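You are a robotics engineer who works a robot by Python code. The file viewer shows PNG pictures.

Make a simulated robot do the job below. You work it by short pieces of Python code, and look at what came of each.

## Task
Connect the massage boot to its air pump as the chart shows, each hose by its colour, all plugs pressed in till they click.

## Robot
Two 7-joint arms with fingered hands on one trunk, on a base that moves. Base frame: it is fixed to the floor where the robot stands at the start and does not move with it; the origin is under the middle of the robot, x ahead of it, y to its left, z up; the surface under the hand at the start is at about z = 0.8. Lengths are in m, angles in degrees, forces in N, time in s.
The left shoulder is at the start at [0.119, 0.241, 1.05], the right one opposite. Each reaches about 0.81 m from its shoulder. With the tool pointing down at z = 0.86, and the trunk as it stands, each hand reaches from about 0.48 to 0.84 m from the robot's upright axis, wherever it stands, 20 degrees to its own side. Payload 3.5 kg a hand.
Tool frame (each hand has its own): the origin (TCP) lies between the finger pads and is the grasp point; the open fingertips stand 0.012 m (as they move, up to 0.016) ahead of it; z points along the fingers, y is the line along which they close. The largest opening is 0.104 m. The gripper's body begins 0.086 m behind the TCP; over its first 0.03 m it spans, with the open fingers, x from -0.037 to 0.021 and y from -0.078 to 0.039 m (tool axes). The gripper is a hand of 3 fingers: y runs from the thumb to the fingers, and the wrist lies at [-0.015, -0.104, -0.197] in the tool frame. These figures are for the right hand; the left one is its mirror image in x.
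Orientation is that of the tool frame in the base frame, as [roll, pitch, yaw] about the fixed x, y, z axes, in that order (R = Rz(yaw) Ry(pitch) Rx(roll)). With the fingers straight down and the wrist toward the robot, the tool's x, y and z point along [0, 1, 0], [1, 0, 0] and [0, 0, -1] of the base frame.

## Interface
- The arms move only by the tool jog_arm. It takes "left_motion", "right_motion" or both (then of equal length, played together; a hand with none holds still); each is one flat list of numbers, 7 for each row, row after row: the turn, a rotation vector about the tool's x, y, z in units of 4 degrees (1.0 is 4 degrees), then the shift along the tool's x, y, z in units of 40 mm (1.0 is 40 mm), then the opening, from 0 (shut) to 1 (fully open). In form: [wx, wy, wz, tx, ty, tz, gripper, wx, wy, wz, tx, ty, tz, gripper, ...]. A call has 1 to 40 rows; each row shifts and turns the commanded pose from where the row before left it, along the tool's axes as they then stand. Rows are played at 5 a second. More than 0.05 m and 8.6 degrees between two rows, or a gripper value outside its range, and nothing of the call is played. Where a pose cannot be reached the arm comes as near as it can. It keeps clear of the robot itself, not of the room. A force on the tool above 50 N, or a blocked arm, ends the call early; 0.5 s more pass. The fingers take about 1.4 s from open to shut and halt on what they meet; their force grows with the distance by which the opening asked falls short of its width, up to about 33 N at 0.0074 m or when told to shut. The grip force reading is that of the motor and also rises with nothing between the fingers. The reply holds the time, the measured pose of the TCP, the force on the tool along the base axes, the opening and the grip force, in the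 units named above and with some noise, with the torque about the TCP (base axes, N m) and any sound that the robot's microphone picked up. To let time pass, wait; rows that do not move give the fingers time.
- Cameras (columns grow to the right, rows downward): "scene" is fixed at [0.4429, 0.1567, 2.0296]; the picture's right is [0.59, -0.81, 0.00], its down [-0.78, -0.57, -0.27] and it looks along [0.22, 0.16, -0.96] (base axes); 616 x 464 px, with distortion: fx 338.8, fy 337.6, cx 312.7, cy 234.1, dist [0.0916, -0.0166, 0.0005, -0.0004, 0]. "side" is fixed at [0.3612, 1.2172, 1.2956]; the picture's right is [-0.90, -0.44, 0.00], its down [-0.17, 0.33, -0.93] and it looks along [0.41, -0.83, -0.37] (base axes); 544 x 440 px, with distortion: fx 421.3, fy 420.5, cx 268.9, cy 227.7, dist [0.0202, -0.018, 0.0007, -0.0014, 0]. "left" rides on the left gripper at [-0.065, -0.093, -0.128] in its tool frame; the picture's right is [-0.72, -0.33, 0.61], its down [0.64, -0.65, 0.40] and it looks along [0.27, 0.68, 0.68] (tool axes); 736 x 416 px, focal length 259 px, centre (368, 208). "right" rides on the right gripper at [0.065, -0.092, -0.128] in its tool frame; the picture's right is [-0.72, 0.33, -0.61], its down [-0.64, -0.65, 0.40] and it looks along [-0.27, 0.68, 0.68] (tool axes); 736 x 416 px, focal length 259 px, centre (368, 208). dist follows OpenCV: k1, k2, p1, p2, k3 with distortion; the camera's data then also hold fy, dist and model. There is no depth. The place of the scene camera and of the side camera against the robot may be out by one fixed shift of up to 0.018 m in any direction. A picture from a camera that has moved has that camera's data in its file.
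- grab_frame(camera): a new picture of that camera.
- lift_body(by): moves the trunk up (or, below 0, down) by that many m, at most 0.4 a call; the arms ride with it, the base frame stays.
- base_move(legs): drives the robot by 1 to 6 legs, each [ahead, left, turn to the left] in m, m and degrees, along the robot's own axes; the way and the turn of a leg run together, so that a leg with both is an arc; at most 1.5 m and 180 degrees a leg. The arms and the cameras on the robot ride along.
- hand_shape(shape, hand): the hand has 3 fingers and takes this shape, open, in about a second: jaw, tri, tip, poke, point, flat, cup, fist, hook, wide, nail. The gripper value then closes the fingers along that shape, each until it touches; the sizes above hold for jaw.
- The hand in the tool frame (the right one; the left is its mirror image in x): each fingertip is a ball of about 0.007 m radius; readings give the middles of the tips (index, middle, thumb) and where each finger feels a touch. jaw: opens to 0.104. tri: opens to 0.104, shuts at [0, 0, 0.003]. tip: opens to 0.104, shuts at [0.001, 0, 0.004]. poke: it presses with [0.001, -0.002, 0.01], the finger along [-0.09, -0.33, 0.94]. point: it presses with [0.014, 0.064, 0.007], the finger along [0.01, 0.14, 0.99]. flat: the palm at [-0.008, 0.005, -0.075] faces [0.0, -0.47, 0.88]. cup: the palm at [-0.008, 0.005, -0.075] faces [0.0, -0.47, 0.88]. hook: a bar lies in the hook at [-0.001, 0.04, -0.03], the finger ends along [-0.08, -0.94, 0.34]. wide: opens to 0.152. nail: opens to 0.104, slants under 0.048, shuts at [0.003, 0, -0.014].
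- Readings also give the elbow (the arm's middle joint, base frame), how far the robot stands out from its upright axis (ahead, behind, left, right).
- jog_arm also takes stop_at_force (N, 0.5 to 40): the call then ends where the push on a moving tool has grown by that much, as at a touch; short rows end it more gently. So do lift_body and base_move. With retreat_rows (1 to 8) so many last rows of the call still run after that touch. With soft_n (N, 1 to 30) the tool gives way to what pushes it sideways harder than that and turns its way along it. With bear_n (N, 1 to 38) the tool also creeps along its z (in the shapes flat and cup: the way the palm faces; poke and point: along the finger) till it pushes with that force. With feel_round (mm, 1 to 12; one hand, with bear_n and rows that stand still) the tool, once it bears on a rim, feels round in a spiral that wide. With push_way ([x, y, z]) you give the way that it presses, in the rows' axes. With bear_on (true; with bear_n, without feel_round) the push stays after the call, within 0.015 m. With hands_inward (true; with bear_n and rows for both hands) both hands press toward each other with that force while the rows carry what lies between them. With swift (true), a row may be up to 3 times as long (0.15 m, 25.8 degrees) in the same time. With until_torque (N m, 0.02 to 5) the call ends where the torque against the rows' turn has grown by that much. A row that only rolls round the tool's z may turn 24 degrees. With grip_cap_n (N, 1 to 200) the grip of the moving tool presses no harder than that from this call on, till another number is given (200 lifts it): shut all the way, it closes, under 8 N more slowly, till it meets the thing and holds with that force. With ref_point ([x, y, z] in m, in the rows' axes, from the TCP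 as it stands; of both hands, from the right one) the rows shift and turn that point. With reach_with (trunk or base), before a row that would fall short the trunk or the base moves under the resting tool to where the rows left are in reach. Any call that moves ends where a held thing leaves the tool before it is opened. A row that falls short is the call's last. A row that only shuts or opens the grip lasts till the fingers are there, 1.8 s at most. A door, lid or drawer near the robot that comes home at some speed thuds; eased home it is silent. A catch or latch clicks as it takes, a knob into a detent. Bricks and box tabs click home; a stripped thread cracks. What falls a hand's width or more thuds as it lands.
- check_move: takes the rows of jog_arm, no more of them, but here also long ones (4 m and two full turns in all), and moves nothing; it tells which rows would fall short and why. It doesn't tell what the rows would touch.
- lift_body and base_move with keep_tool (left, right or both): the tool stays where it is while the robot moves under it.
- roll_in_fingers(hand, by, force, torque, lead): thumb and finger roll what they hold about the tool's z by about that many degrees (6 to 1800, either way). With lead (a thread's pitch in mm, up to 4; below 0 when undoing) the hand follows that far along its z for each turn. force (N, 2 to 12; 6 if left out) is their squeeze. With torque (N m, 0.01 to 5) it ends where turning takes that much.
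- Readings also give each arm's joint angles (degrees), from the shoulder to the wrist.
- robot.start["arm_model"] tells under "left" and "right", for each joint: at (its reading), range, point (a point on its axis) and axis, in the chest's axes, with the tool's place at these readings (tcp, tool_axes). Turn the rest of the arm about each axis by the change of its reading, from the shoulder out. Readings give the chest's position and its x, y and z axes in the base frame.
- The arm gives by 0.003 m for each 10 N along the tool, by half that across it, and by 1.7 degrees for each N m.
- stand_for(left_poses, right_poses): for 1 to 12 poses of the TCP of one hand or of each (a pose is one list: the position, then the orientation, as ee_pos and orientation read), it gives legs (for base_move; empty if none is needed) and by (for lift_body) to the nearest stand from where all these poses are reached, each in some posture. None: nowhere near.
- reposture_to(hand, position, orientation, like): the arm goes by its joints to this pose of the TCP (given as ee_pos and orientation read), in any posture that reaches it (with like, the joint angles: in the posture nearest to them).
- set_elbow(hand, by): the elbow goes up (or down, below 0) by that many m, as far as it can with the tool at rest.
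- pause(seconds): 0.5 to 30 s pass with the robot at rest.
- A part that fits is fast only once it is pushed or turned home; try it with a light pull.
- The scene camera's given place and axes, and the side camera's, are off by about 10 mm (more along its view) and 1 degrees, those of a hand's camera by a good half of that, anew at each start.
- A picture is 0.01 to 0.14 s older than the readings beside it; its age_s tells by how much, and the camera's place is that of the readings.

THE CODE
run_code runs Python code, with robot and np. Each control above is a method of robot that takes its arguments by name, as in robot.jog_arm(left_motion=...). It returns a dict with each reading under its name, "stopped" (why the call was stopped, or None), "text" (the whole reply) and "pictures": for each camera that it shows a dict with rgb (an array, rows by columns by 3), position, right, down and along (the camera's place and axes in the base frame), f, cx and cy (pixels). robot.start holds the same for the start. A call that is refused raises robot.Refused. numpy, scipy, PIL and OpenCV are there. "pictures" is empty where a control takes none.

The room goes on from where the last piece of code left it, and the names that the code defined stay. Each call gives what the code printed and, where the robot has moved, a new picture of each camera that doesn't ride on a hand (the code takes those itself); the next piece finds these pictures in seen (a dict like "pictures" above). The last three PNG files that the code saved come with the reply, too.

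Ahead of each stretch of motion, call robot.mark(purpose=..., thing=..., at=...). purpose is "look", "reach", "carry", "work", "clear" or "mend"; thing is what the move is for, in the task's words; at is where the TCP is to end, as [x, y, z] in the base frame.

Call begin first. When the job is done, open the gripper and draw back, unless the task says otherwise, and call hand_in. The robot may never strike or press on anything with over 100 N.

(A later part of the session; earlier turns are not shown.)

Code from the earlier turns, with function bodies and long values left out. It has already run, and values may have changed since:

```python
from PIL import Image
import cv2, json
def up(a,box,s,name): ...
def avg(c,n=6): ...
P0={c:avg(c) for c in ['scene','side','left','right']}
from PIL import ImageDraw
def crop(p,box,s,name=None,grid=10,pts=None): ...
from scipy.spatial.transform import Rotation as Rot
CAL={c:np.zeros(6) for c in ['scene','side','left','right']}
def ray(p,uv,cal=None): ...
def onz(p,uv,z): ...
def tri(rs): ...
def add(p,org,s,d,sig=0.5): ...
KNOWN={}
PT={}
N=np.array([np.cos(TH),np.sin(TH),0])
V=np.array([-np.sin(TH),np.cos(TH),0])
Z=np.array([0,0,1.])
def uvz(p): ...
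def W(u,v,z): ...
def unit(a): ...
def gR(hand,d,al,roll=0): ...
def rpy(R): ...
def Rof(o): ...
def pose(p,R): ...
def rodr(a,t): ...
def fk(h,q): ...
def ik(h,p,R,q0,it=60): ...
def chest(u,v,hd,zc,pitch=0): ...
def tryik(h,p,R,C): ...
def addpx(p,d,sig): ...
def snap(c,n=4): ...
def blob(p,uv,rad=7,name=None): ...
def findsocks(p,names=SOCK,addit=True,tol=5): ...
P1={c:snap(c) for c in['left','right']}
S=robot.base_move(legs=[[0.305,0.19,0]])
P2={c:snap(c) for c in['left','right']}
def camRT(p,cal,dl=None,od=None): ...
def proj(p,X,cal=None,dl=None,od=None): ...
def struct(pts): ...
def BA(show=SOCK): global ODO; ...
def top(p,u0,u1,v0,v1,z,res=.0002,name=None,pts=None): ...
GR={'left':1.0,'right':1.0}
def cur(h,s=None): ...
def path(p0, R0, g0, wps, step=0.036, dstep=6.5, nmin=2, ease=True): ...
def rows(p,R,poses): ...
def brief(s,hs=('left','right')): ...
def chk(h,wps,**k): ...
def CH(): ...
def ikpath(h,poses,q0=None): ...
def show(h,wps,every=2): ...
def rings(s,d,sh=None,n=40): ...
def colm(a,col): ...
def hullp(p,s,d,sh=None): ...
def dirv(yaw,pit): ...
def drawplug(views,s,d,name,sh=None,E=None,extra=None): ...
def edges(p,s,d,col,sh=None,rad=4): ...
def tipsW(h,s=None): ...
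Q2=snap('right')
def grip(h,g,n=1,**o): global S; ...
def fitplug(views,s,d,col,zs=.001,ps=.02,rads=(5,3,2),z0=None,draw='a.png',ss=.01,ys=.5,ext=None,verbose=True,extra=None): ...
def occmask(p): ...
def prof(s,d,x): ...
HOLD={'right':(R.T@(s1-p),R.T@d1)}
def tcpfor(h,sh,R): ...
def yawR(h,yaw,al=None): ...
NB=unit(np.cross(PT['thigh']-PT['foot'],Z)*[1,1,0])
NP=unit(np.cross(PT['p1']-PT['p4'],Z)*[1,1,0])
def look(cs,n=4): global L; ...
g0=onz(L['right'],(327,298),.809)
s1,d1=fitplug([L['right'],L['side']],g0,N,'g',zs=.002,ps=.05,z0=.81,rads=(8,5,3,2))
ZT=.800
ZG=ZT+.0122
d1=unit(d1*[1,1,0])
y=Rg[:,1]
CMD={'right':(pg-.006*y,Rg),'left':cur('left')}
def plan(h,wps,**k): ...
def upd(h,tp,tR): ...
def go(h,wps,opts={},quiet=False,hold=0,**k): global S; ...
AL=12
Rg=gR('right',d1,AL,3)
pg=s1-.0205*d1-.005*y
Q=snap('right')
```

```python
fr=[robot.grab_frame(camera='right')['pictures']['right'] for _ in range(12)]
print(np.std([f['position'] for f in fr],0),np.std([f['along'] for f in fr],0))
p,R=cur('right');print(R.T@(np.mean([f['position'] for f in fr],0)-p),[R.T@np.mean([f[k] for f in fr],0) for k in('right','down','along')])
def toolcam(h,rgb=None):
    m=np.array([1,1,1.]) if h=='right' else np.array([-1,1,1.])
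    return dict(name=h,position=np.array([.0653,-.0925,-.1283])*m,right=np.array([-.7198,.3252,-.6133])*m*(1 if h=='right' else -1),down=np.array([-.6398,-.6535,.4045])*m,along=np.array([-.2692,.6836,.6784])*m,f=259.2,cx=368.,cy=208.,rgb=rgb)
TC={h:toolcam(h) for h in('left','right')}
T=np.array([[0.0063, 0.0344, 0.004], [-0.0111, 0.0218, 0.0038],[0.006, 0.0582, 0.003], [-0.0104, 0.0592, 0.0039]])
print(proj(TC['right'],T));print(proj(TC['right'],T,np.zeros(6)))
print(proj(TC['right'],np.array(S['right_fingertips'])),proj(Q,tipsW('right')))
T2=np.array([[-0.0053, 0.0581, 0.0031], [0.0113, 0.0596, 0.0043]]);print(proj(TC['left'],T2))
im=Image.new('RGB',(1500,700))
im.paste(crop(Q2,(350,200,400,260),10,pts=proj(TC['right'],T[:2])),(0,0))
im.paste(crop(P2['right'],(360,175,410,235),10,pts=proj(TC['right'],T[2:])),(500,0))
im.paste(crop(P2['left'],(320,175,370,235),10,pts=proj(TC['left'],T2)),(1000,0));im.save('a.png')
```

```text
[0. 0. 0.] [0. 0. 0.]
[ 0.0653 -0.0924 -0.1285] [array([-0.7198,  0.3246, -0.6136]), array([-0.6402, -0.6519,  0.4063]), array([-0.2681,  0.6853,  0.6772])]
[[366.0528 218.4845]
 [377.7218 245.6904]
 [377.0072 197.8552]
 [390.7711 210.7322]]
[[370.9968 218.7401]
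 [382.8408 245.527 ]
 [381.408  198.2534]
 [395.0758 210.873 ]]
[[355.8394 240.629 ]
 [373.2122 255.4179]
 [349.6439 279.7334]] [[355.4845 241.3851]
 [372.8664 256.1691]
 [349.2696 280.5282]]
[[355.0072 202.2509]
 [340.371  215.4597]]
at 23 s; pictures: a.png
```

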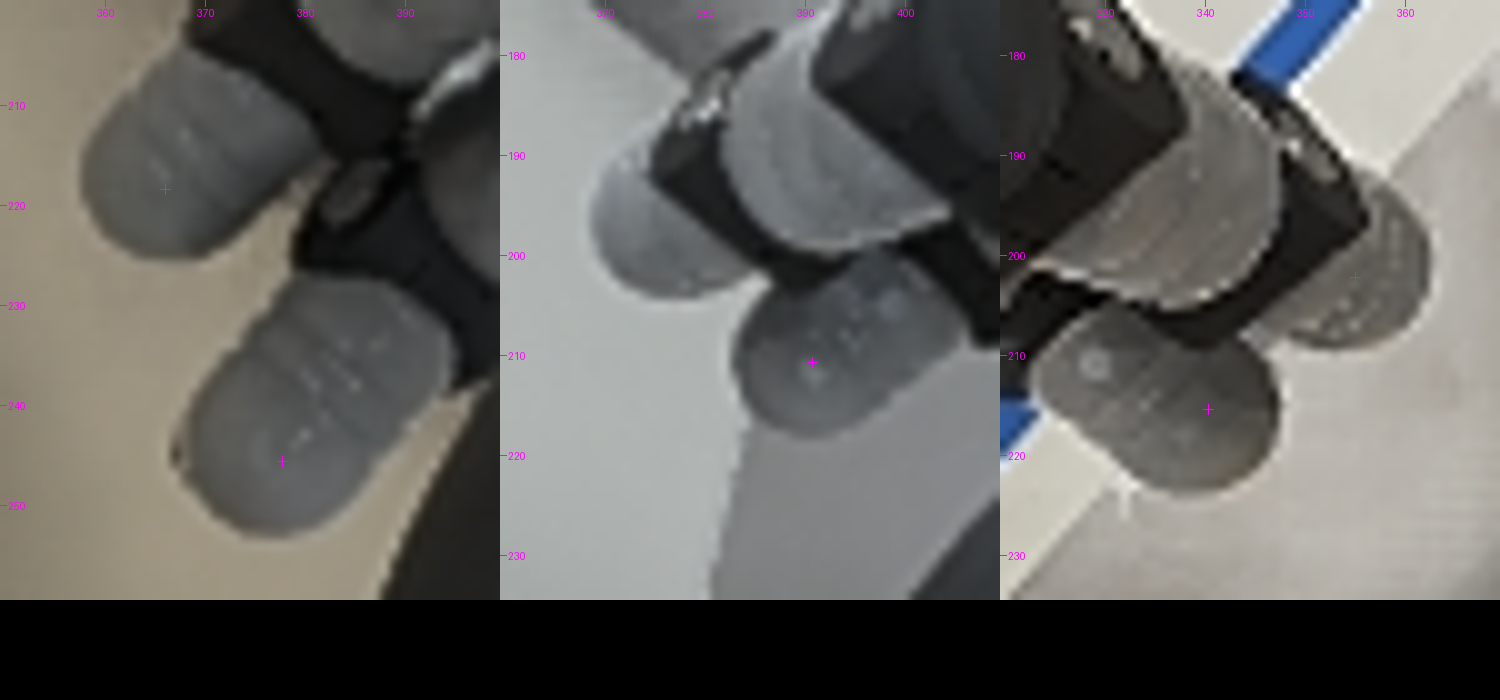

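```python
for i in range(4): KNOWN['tr%d'%i]=T[i]
for i in range(2): KNOWN['tl%d'%i]=T2[i]
addpx(TC['right'],dict(tr0=(366.2,216.8),tr1=(376.9,243.7),tr2=(376.5,196.4),tr3=(390.6,210.3)),.6)
addpx(TC['left'],dict(tl0=(354.1,201.1),tl1=(339.1,215.3)),.6)
BA(['knee','calf','p3'])
print(proj(TC['right'],T))
occmask(Q);p,R=cur('right')
sg,dg=fitplug([Q],s1-.005*y,d1,'g',zs=.0003,ps=.01,z0=.809,rads=(6,4,3,2))
HOLD['right']=(R.T@(sg-p),R.T@dg);print(HOLD,[np.round(prof(sg,dg,t),4) for t in tipsW('right')])
```

```text
calf [0.7587 0.0869 0.8429] [0.0007 0.0005 0.0008] maxres 0.7
knee [0.7581 0.2666 0.8429] [0.0007 0.0006 0.0008] maxres 0.3
p3 [0.9537 0.0625 1.0108] [0.0009 0.0007 0.0009] maxres 0.2
scene [ 0.3767 -0.1322 -0.8758] [ 0.     -0.0117 -0.0151] [0.0071 0.0091 0.0037]
side [ 0.0034  0.4965 -0.2216] [-0.0023 -0.0084 -0.001 ] [0.0037 0.0033 0.0025]
left [ 0.1538 -0.4288 -0.121 ] [-0.     -0.0021  0.0139] [0.0007 0.0007 0.0012]
right [-0.0498  0.4035 -0.5279] [0.0024 0.0009 0.0022] [0.0006 0.0007 0.0009]
odo [ 0.0001 -0.0001  0.0009] rms 0.4826902889051759
[[365.7461 217.0684]
 [377.3951 244.2234]
 [376.7048 196.5771]
 [390.4554 209.4873]]
shoulder [0.727 0.252 0.809] yaw 7.9 pitch -0.0 sd [0.0005 0.0014 0.0003] [3.2 0.6] n [18] rms 0.29
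{'right': (array([-0.0173,  0.0019,  0.0084]), array([-0.9764,  0.0497,  0.2102]))} [array([0.023 , 0.0121]), array([0.0067, 0.0115]), array([0.0182, 0.0158])]
at 23 s; pictures: a.png
```

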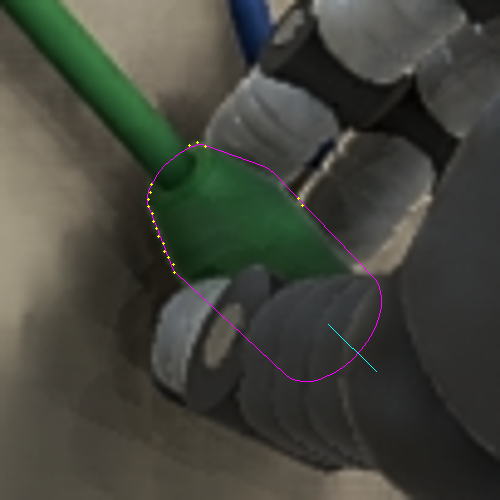

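```python
def thumbmask(q,h):
    occmask(q);t=proj(TC[h],np.array(S[h+'_fingertips'][2]))[0]
    q['occ'][:int(t[1]-20)]=False;return q
def touchext(h,use=(0,1,2),sig=.0007):
    p,R=cur(h);tc=[(i,p+R@np.array(t)) for i,t in enumerate(S.get(h+'_touch',[])) if t is not None and i in use]
    def f(s,d):
        r=[]
        for i,t in tc:
            ax,rad=prof(s,d,t);r.append((rad-(.0086-max(0,ax-.024)*.4))/sig)
        return np.array(r)
    return f
thumbmask(Q,'right')
sg,dg=fitplug([Q],s1-.005*y,d1,'g',zs=.0005,ps=.02,z0=.809,rads=(6,4,3,2),ext=touchext('right',(0,1)))
HOLD['right']=(R.T@(sg-p),R.T@dg);print(HOLD,[np.round(prof(sg,dg,t),4) for t in tipsW('right')],touchext('right')(sg,dg))
```

```text
shoulder [0.727  0.25   0.8091] yaw 4.0 pitch -0.1 sd [0.0004 0.0007 0.0004] [1.7 1. ] n [35] rms 0.45
{'right': (array([-0.0172, -0.    ,  0.0081]), array([-0.9777, -0.0175,  0.2094]))} [array([0.0237, 0.0125]), array([0.0073, 0.0129]), array([0.0171, 0.0151])] [-0.1979 -0.3992  4.5993]
at 23 s; pictures: a.png
```

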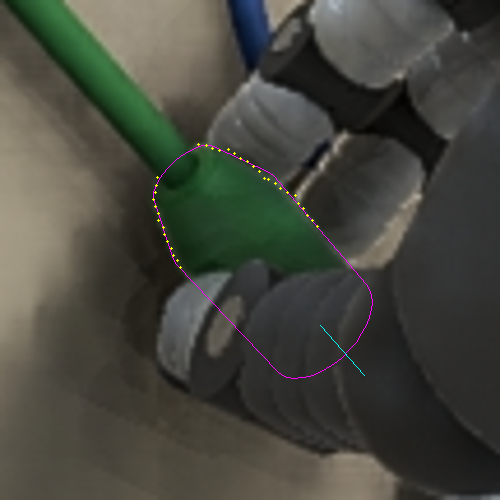

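```python
def normals():
    global NB,NP
    NB=unit(np.cross(PT['thigh']-PT['foot'],Z)*[1,1,0]);NP=unit(np.cross(PT['p1']-PT['p4'],Z)*[1,1,0])
normals()
def align(h,Rn,dt):
    a=Rn@HOLD[h][1];c=np.cross(a,dt);return Rot.from_rotvec(unit(c)*np.arcsin(np.linalg.norm(c))).as_matrix()@Rn
Ri=align('right',gR('right',NB,AL,3),NB)
pin=tcpfor('right',PT['knee'],Ri)
robot.mark(purpose='carry',thing='green hose plug to KNEE socket',at=[float(a) for a in pin-.021*NB])
go('right',[(CMD['right'][0]+.014*Z,Rg,0),(pin-.022*NB,Ri,0)],step=.012)
look(['right','left','side','scene'])
p,R=cur('right');s1,d1=p+R@HOLD['right'][0],R@HOLD['right'][1]
thumbmask(L['right'],'right')
sg,dg=fitplug([L['right']],s1,d1,'g',zs=.001,ss=.001,ps=.05,ys=.05,rads=(4,3,2),ext=touchext('right'),draw=None)
print(R.T@(sg-p),R.T@dg,'rel',uvz(sg-PT['knee']))
drawplug([L[c] for c in L],sg,dg,'a.png',extra=[sg+.015*dg,PT['knee']])
```

```text
t 24.4 stopped None
right uvz [0.7183 0.2673 0.8464] rpy [177.2, 12.1, -171.0] F(uvz) [-0.4  0.3 -1. ] w 0.0125 gf 6.4 
   tips [[0.0059, 0.0128, 0.0041], [-0.0109, 0.0133, 0.0029], [-0.0001, -0.0149, 0.0031]] q [72.0, -1.8, -104.9, 80.9, 63.0, -32.3, -10.8] elbow [ 0.6266 -0.1039  1.1263]
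  > right_touch: [[0.0041, 0.0085, 0.003], [-0.0113, 0.0073, 0.005], [-0.0009, -0.0085, 0.0038]]
  > right joints allow a turn about the tool's z of: [80.0, -60.0]
   err [ 0.0008  0.0013 -0.0008] [-0.26 -0.01  0.04]
shoulder [0.7389 0.267  0.8408] yaw -0.2 pitch -0.1 sd [0.0004 0.0006 0.0007] [1.7 1.8] n [36] rms 0.52
[-0.0189 -0.001   0.0098] [-0.9774 -0.0259  0.2099] rel [-0.0192  0.0004 -0.0022]
at 25 s; pictures: scene, side, a.png
```

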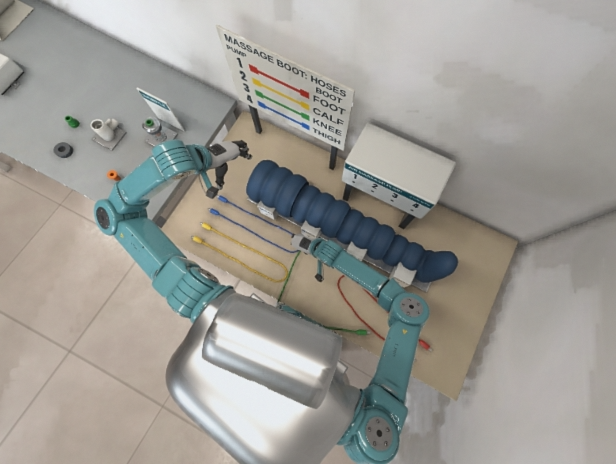

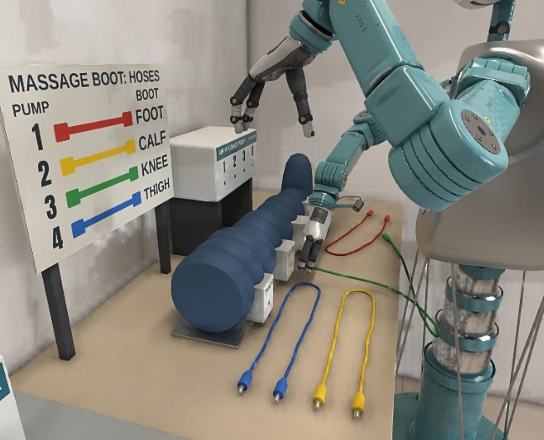

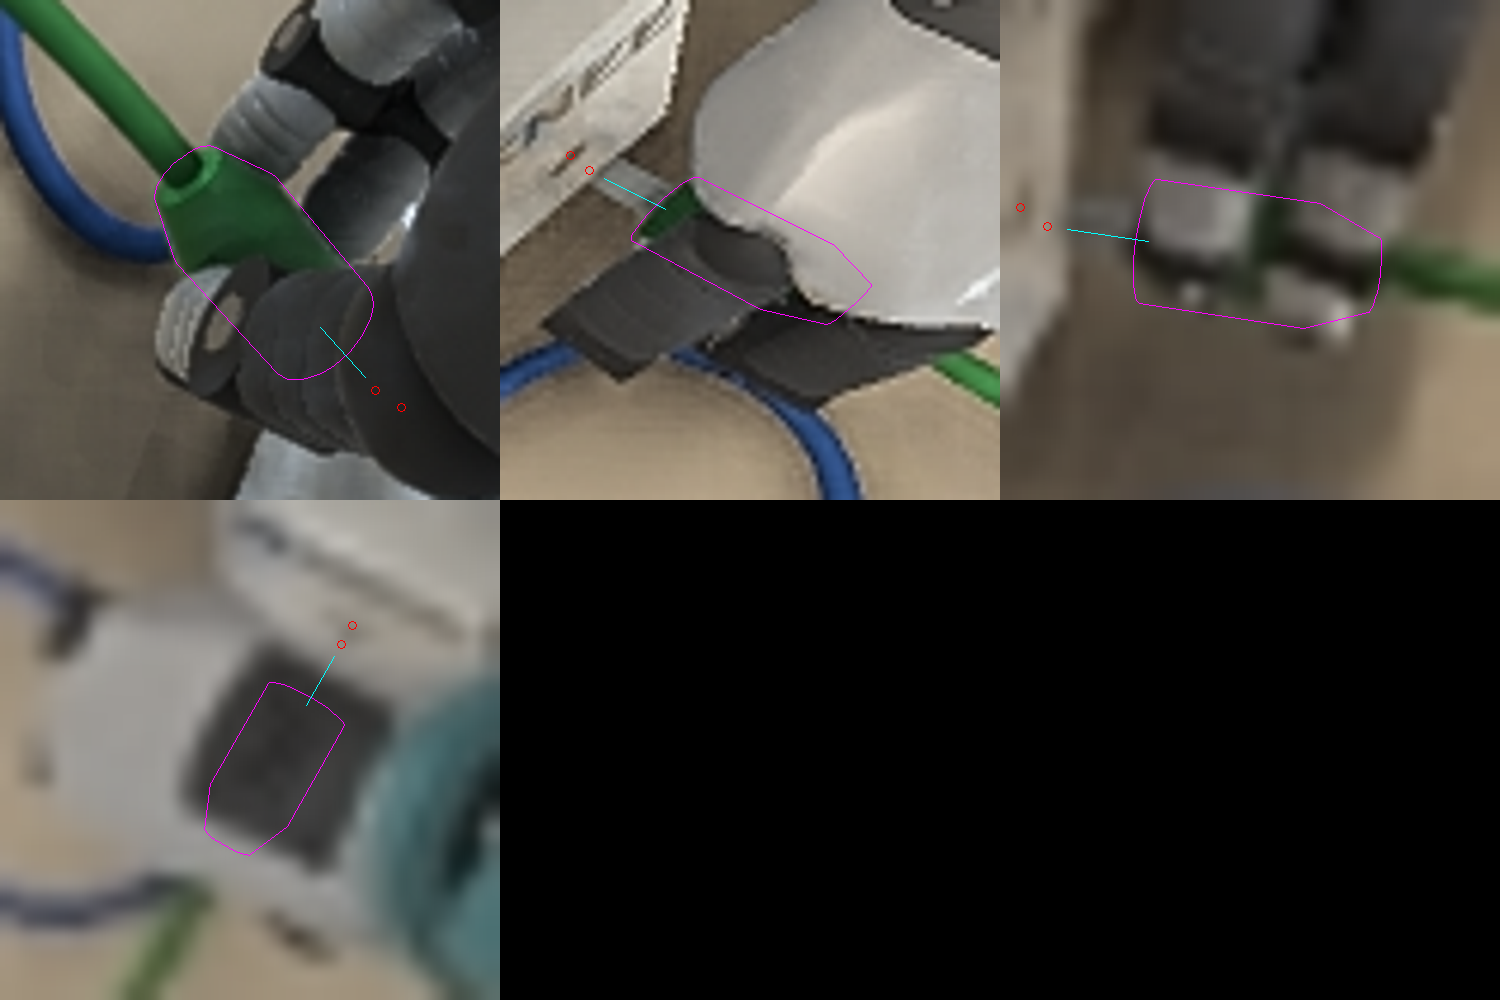

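```python
def zoom(p,X,hw,size=740,pts=None,gain=1.):
    c=proj(p,X)[0];x0,y0=int(c[0])-hw,int(c[1])-hw
    a=p['rgb']
    return crop(a,(x0,y0,x0+2*hw,y0+2*hw),size/(2*hw),grid=5,pts=pts),(x0,y0),size/(2*hw)
im=Image.new('RGB',(1480,740))
for i,(c,hw) in enumerate([('left',22),('side',14)]):
    t,o,s=zoom(L[c],PT['knee']-.01*NB,hw);im.paste(t,(740*i,0));print(c,o,s,proj(L[c],np.array([PT['knee'],sg,sg+.015*dg])))
im.save('a.png')
```

```text
left (608, 197) 16.818181818181817 [[622.1135 214.9827]
 [637.5801 223.8684]
 [625.1843 217.4636]]
side (280, 250) 26.428571428571427 [[290.7522 263.9607]
 [298.4219 265.9814]
 [292.371  265.077 ]]
at 25 s; pictures: a.png
```

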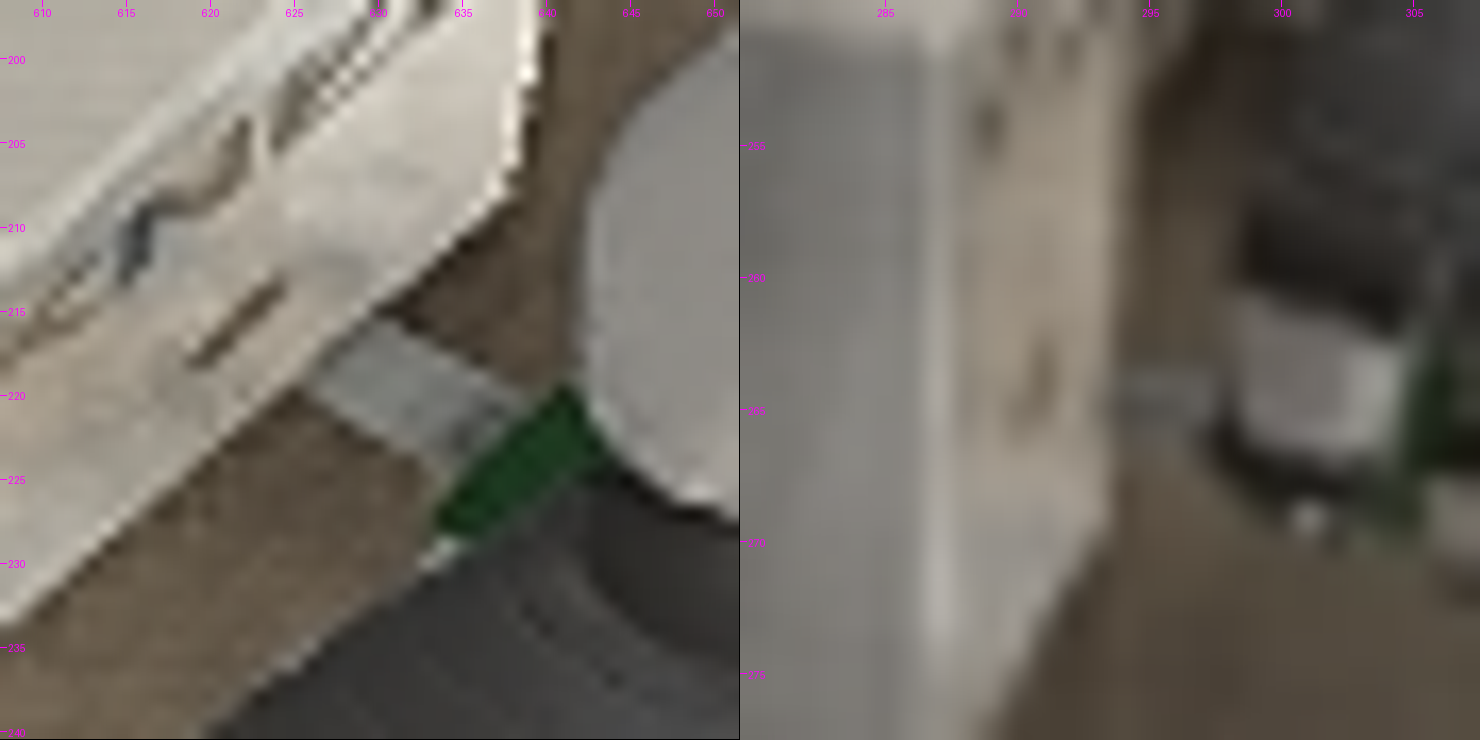

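```python
def axview(p,X,n,a0=-.05,a1=.012,hw=.016,res=.00008):
    _,t=camRT(p,CAL[p['name']]);e=unit(np.cross(X-t,n))
    if e@V<0: e=-e
    A=np.arange(a0,a1,res);B=np.arange(hw,-hw,-res);BB,AA=np.meshgrid(B,A,indexing='ij')
    uv=proj(p,X+AA.reshape(-1,1)*n+BB.reshape(-1,1)*e).astype(np.float32).reshape(len(B),len(A),2)
    a=cv2.remap(p['rgb'],uv[...,0],uv[...,1],cv2.INTER_CUBIC);a=(255*(a/255.)**.7).astype(np.uint8)
    im=Image.fromarray(a);d=ImageDraw.Draw(im)
    for b in np.arange(-.014,.0141,.002):
        y=(hw-b)/res;d.text((2,y-5),'%d'%round(b*1000),fill=(255,0,255))
        for x in np.arange(a0,a1,.002): d.point([((x-a0)/res,y)],fill=(255,0,255) if abs(b)>1e-6 else (0,255,255))
    for x in np.arange(a0+.005,a1,.005): d.text(((x-a0)/res-6,2),'%d'%round(x*1000),fill=(255,0,255))
    d.text((30,20),p['name']+' up='+str(np.round(uvz(e),2)),fill=(0,255,255))
    return im
def axviews(ps,X,n,name='a.png',**k):
    ims=[axview(p,X,n,**k) for p in ps];w,h=ims[0].size;im=Image.new('RGB',(w*2,h*((len(ims)+1)//2)))
    for i,t in enumerate(ims): im.paste(t,(w*(i%2),h*(i//2)))
    im.save(name)
axviews([L[c] for c in L],PT['knee'],NB)
```

```text
at 25 s; pictures: a.png
```

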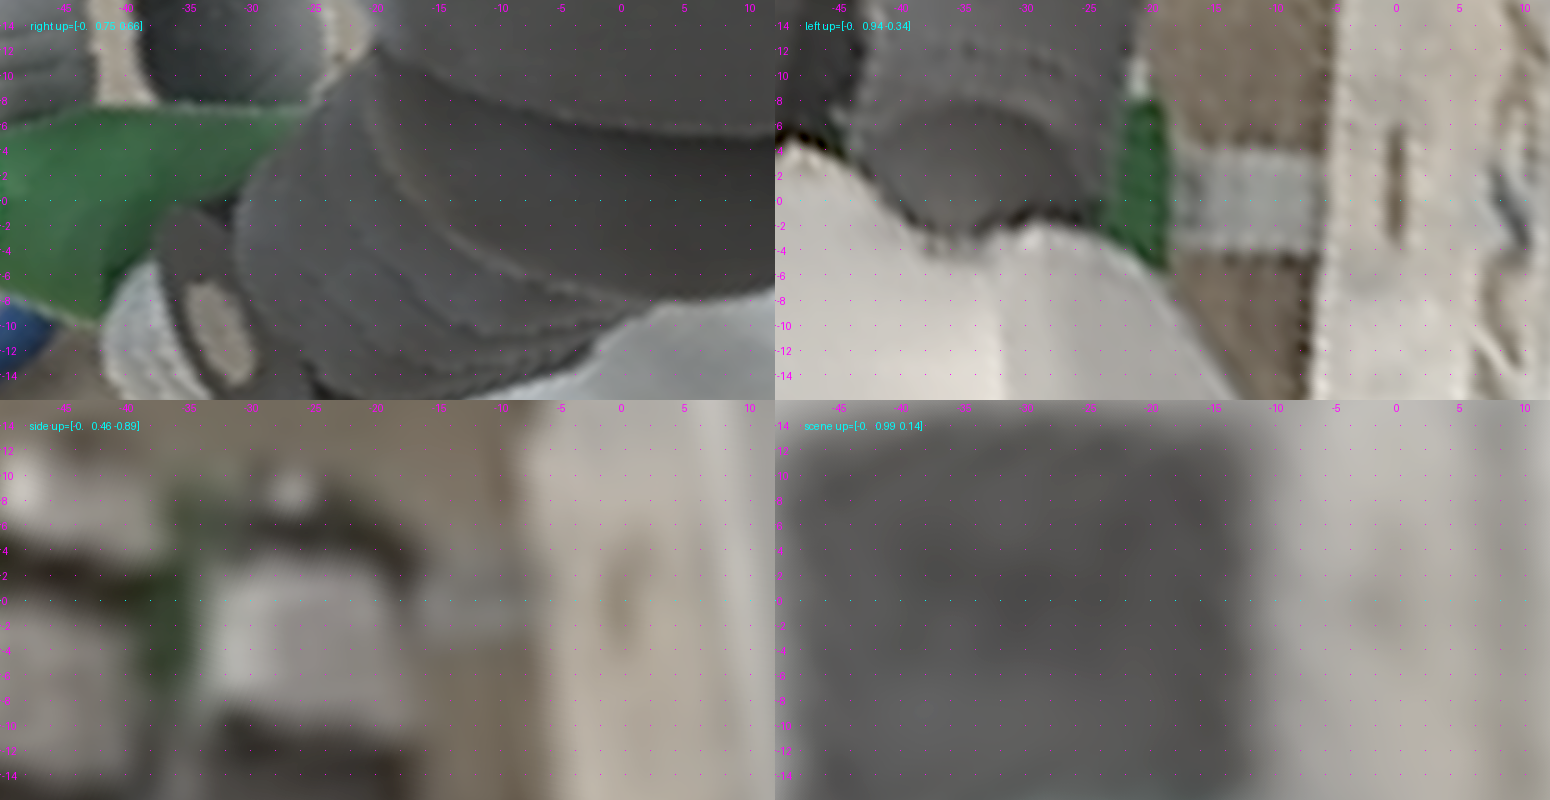

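```python
robot.mark(purpose='work',thing='green plug into KNEE socket',at=[float(a) for a in pin])
c0,Rc=CMD['right'];c1=c0+W(0,.0013,.0013)
go('right',[(c1+.002*NB,Rc,0),(c1+.0125*NB,Rc,0)],step=.003,opts=dict(stop_at_force=5),hold=2)
look(['right','left','side'])
axviews([L[c] for c in L],PT['knee'],NB)
```

```text
t 26.5 stopped None
right uvz [0.7289 0.2673 0.8471] rpy [177.2, 12.2, -170.9] F(uvz) [-4.5  0.9  0.5] w 0.0104 gf 9.8 
   tips [[0.0059, 0.0128, 0.0041], [-0.0109, 0.0121, 0.0043], [-0.0016, -0.0142, 0.0029]] q [67.8, -1.6, -98.4, 78.2, 64.3, -36.6, -18.7] elbow [ 0.616  -0.1087  1.1091]
  > left_mean force: [-0.11, 0.02, 0.08]
  > right_mean force: [-4.08, -0.39, 0.66]
  > right_touch: [[0.0046, 0.0077, 0.0036], [-0.0113, 0.0071, 0.0047], [-0.0013, -0.0095, 0.004]]
  > right joints allow a turn about the tool's z of: [80.0, -50.0]
   err [-0.0016 -0.0008 -0.0009] [-0.09 -0.1   0.11]
at 27 s; pictures: scene, side, a.png
```

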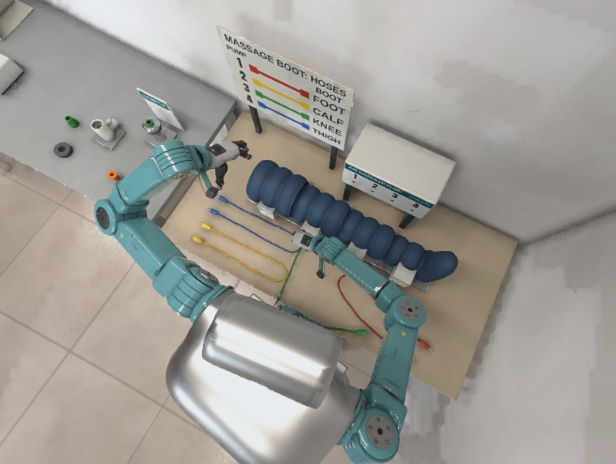

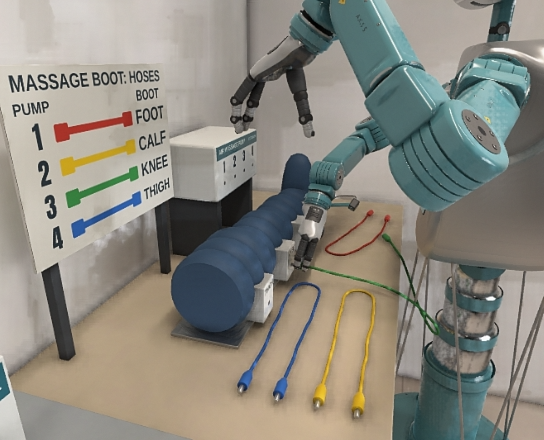

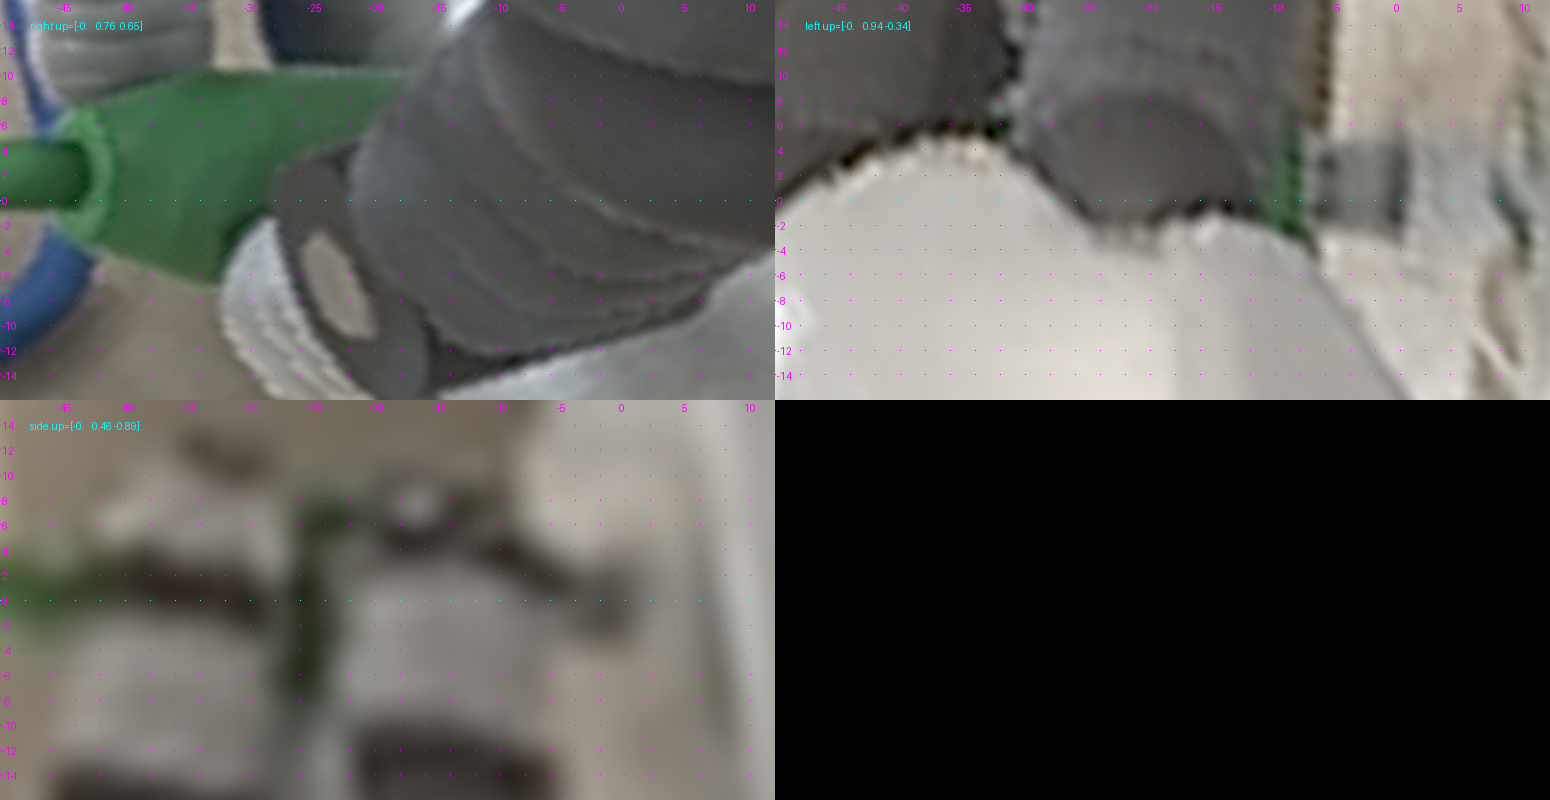

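```python
c0,Rc=CMD['right']
go('right',[(c0+.010*NB,Rc,0)],step=.0025,opts=dict(stop_at_force=22,grip_cap_n=20),hold=2)
look(['right','left','side'])
axviews([L[c] for c in L],PT['knee'],NB)
```

```text
t 28.6 stopped None
right uvz [0.7331 0.2684 0.8484] rpy [176.9, 11.7, -170.9] F(uvz) [-10.7  -0.    0.3] w 0.0103 gf 19.7 
   tips [[0.0061, 0.0129, 0.0043], [-0.0106, 0.0111, 0.0021], [-0.0006, -0.0149, 0.0031]] q [65.5, -2.1, -94.7, 76.0, 65.3, -38.9, -23.5] elbow [ 0.6131 -0.0996  1.1006]
  > left_mean force: [-0.26, 0.51, 0.23]
  > right_mean force: [-11.33, -0.81, 0.4]
  > right_touch: [[0.0051, 0.0083, 0.0041], [-0.0102, 0.0067, 0.0047], [0.0001, -0.0094, 0.004]]
  > right joints allow a turn about the tool's z of: [80.0, -50.0]
   err [-0.0074  0.0002  0.0004] [0.12 0.44 0.18]
at 29 s; pictures: scene, side, a.png
```

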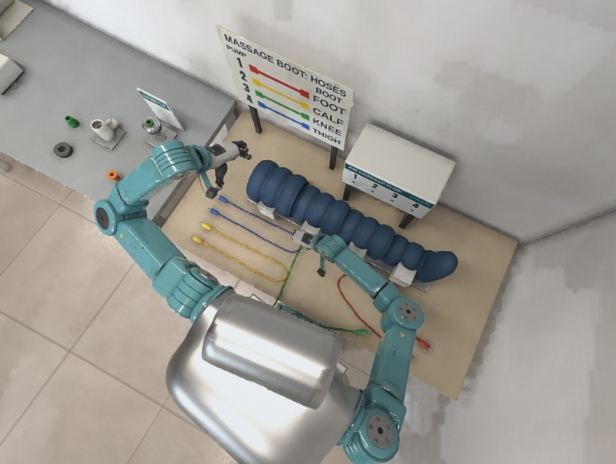

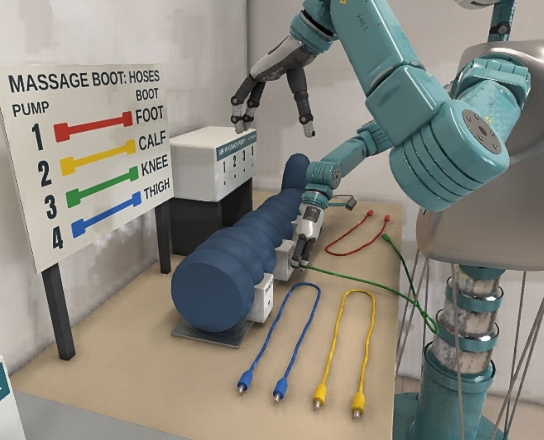

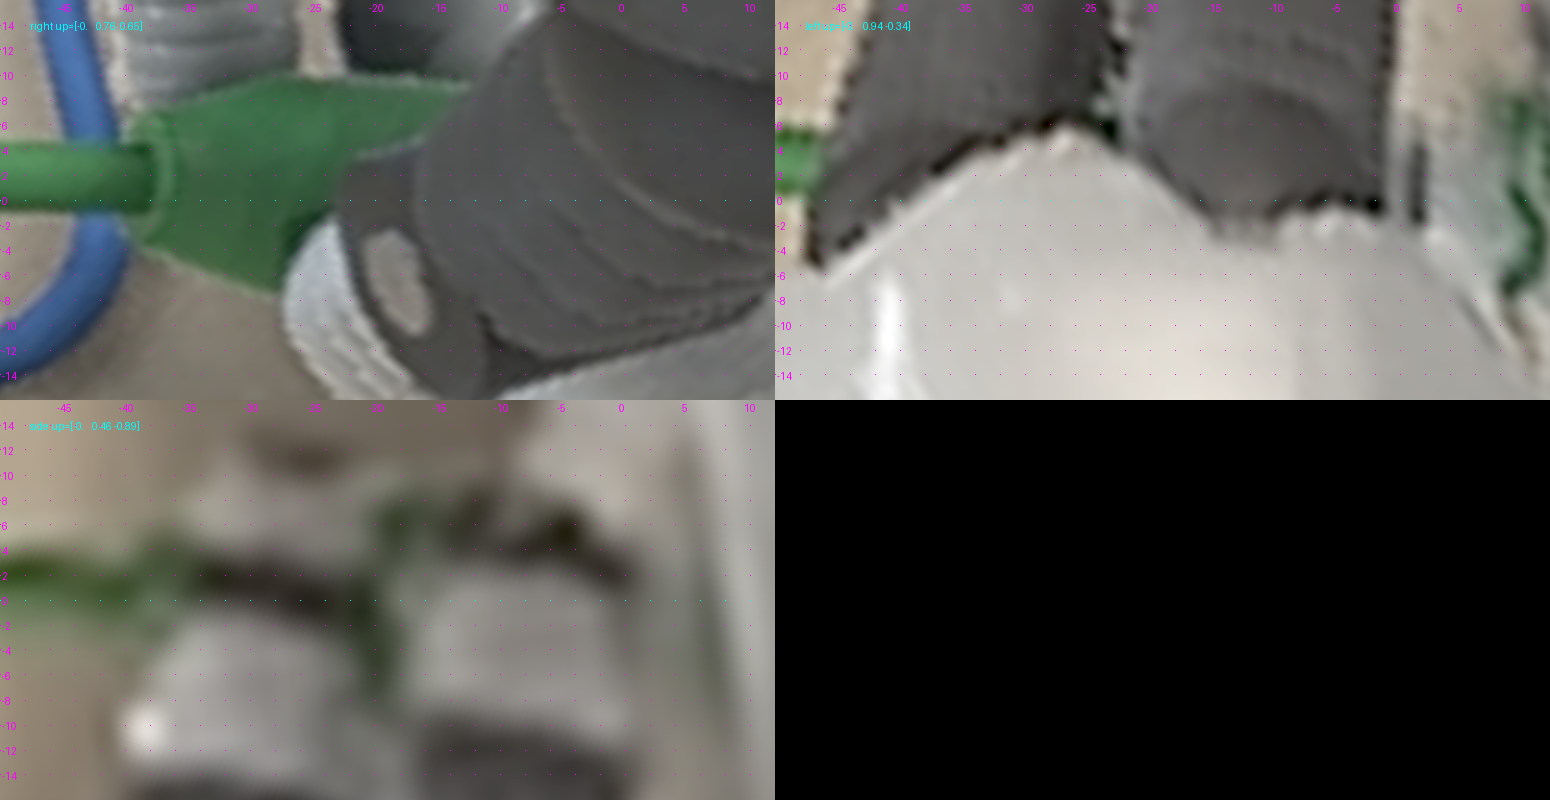

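```python
c0,Rc=CMD['right']
go('right',[(c0+.005*NB,Rc,0)],step=.0025,opts=dict(stop_at_force=15),hold=2)
look(['right','left','side'])
axviews([L[c] for c in L],PT['knee'],NB)
```

```text
t 30.2 stopped None
right uvz [0.7393 0.2688 0.8484] rpy [177.0, 11.6, -170.8] F(uvz) [-14.4  -3.    1.2] w 0.0107 gf 20.2 
   tips [[0.0061, 0.0129, 0.0043], [-0.01, 0.0105, 0.0026], [-0.0006, -0.0149, 0.0031]] q [65.6, -2.6, -94.4, 74.4, 66.9, -38.8, -25.3] elbow [ 0.6118 -0.0975  1.0996]
  > left_mean force: [-0.11, 0.31, 0.69]
  > right_mean force: [-13.44, -3.86, 0.67]
  > right_touch: [[0.005, 0.0085, 0.0041], [-0.01, 0.0058, 0.0046], [0.0003, -0.0101, 0.0039]]
  > right joints allow a turn about the tool's z of: [80.0, -50.0]
  > heard: snap
   err [-0.0062  0.0006  0.0004] [0.01 0.52 0.26]
at 30 s; pictures: scene, side, a.png
```

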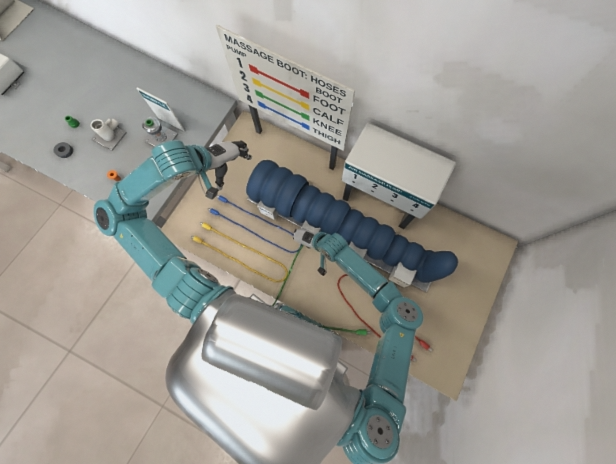

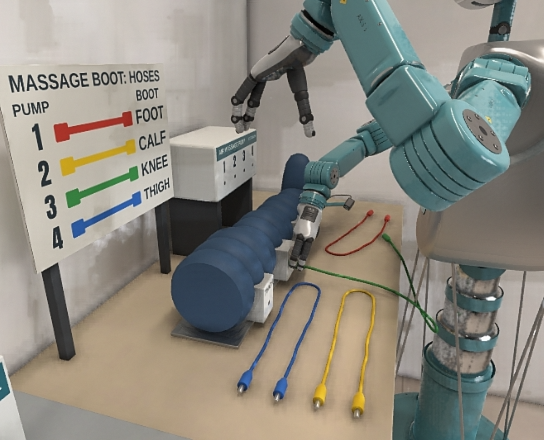

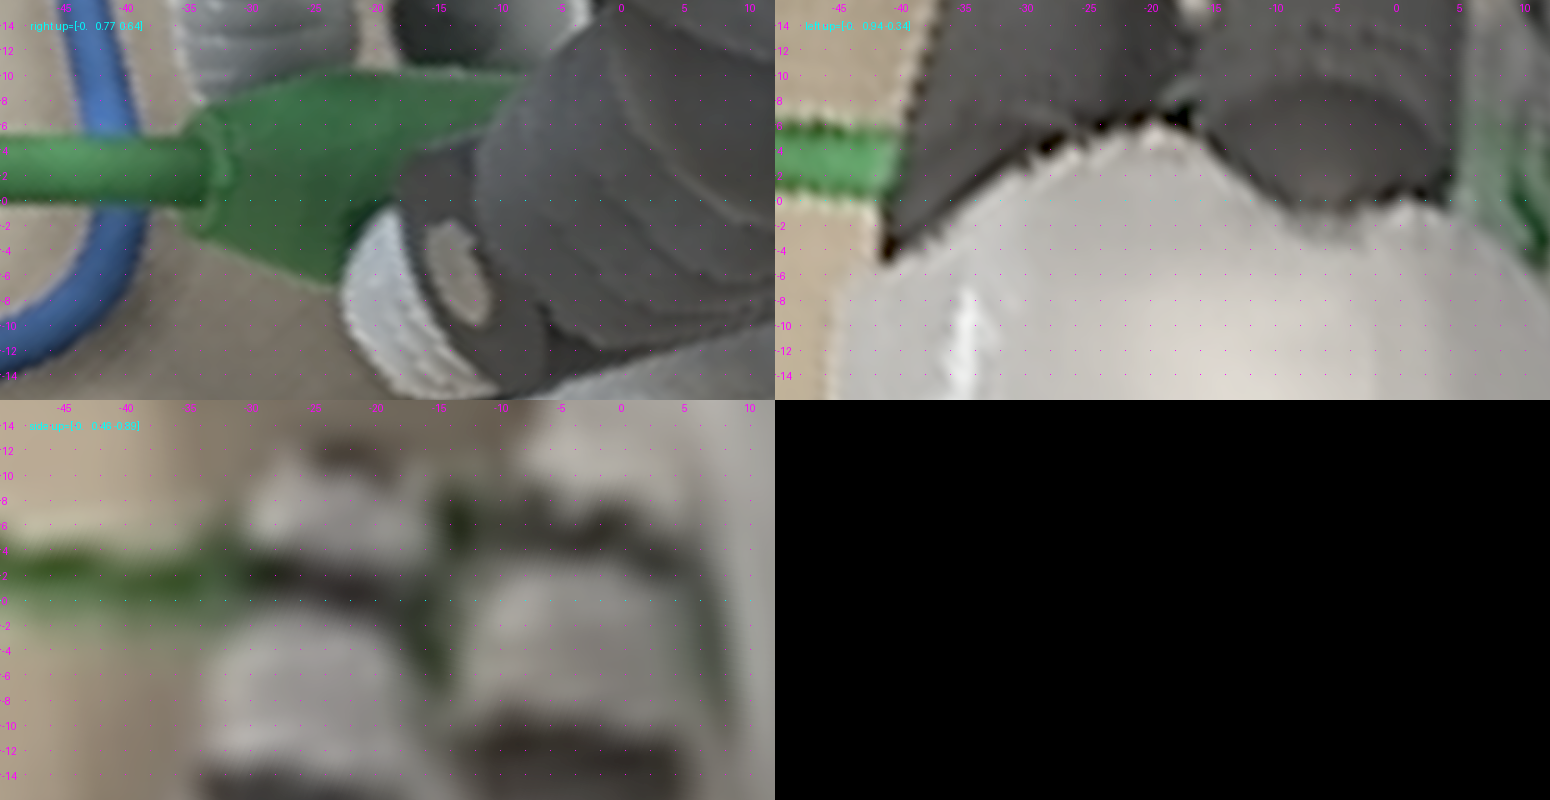

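```python
c0,Rc=CMD['right'];pm,_=cur('right')
go('right',[(pm-.003*NB-.0008*V,Rc,0)],step=.004,hold=2)
look(['right','left','side'])
axviews([L[c] for c in L],PT['knee'],NB)
```

```text
t 31.7 stopped None
right uvz [0.737  0.2663 0.8492] rpy [177.1, 12.1, -171.1] F(uvz) [ 0.4  0.8 -0.4] w 0.0098 gf 19.7 
   tips [[0.0061, 0.0129, 0.0043], [-0.0117, 0.0122, 0.0035], [-0.0036, -0.0141, 0.003]] q [65.4, -1.7, -94.6, 76.5, 64.1, -38.9, -22.7] elbow [ 0.6106 -0.1007  1.0987]
  > left_mean force: [0.33, 0.29, -0.63]
  > right_mean force: [-0.07, 0.29, -1.09]
  > right_touch: [[0.0035, 0.0081, 0.0056], [-0.0104, 0.008, 0.0054], [-0.0023, -0.0083, 0.0038]]
  > right joints allow a turn about the tool's z of: [80.0, -50.0]
   err [ 0.0007 -0.0017  0.0008] [-0.01  0.01 -0.06]
at 32 s; pictures: scene, side, a.png
```

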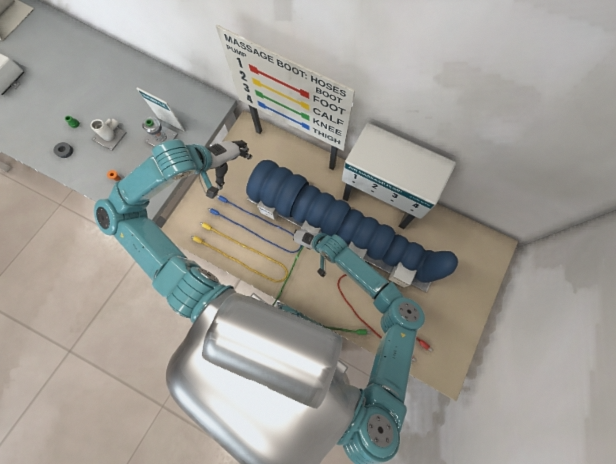

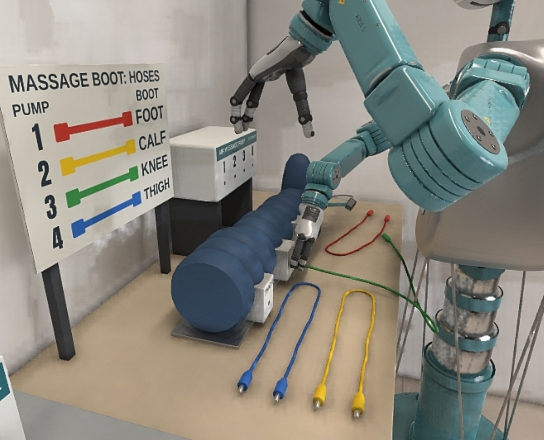

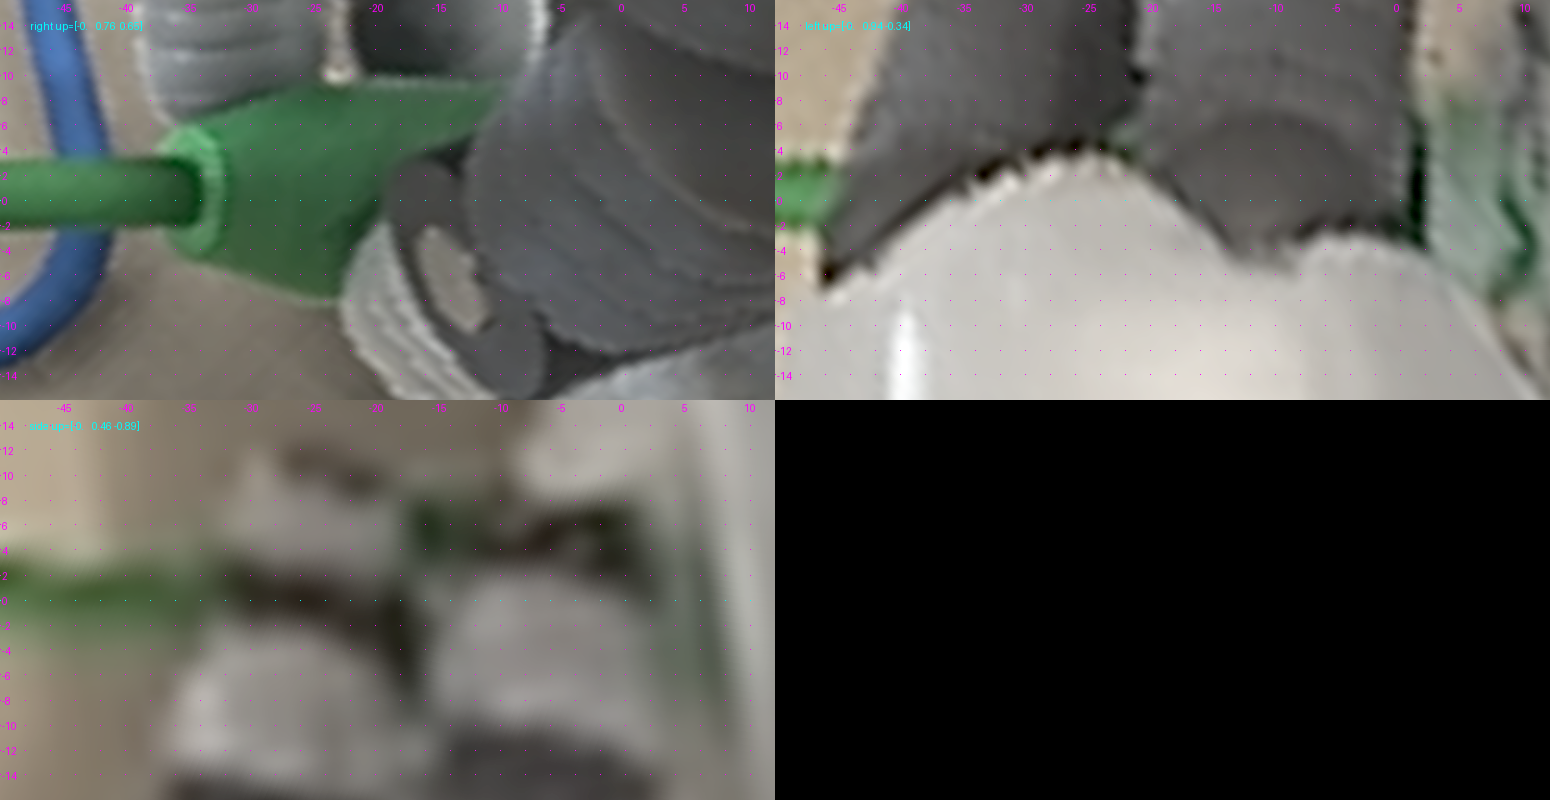

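```python
import shutil
print(shutil.which('gcc'),shutil.which('cc'))
top(P1['right'],.48,.80,-.32,.36,.803,res=.0005,name='a.png')
top(P0['scene'],.48,.80,.2,.72,.803,res=.0005,name='b.png')
look(['side','scene'])
crop(L['side'],(270,190,480,380),6,'c.png')
print([uvz(onz(P0['scene'],uv,.80)) for uv in [(457,400),(159,236),(228,272)]],uvz(np.array([*S['robot x, y, heading'][:2],0])))
```

```text
None None
[array([ 0.5118, -0.4226,  0.8   ]), array([0.4988, 0.7631, 0.8   ]), array([0.5043, 0.4646, 0.8   ])] [0.331  0.1455 0.    ]
at 32 s; pictures: a.png, b.png, c.png
```

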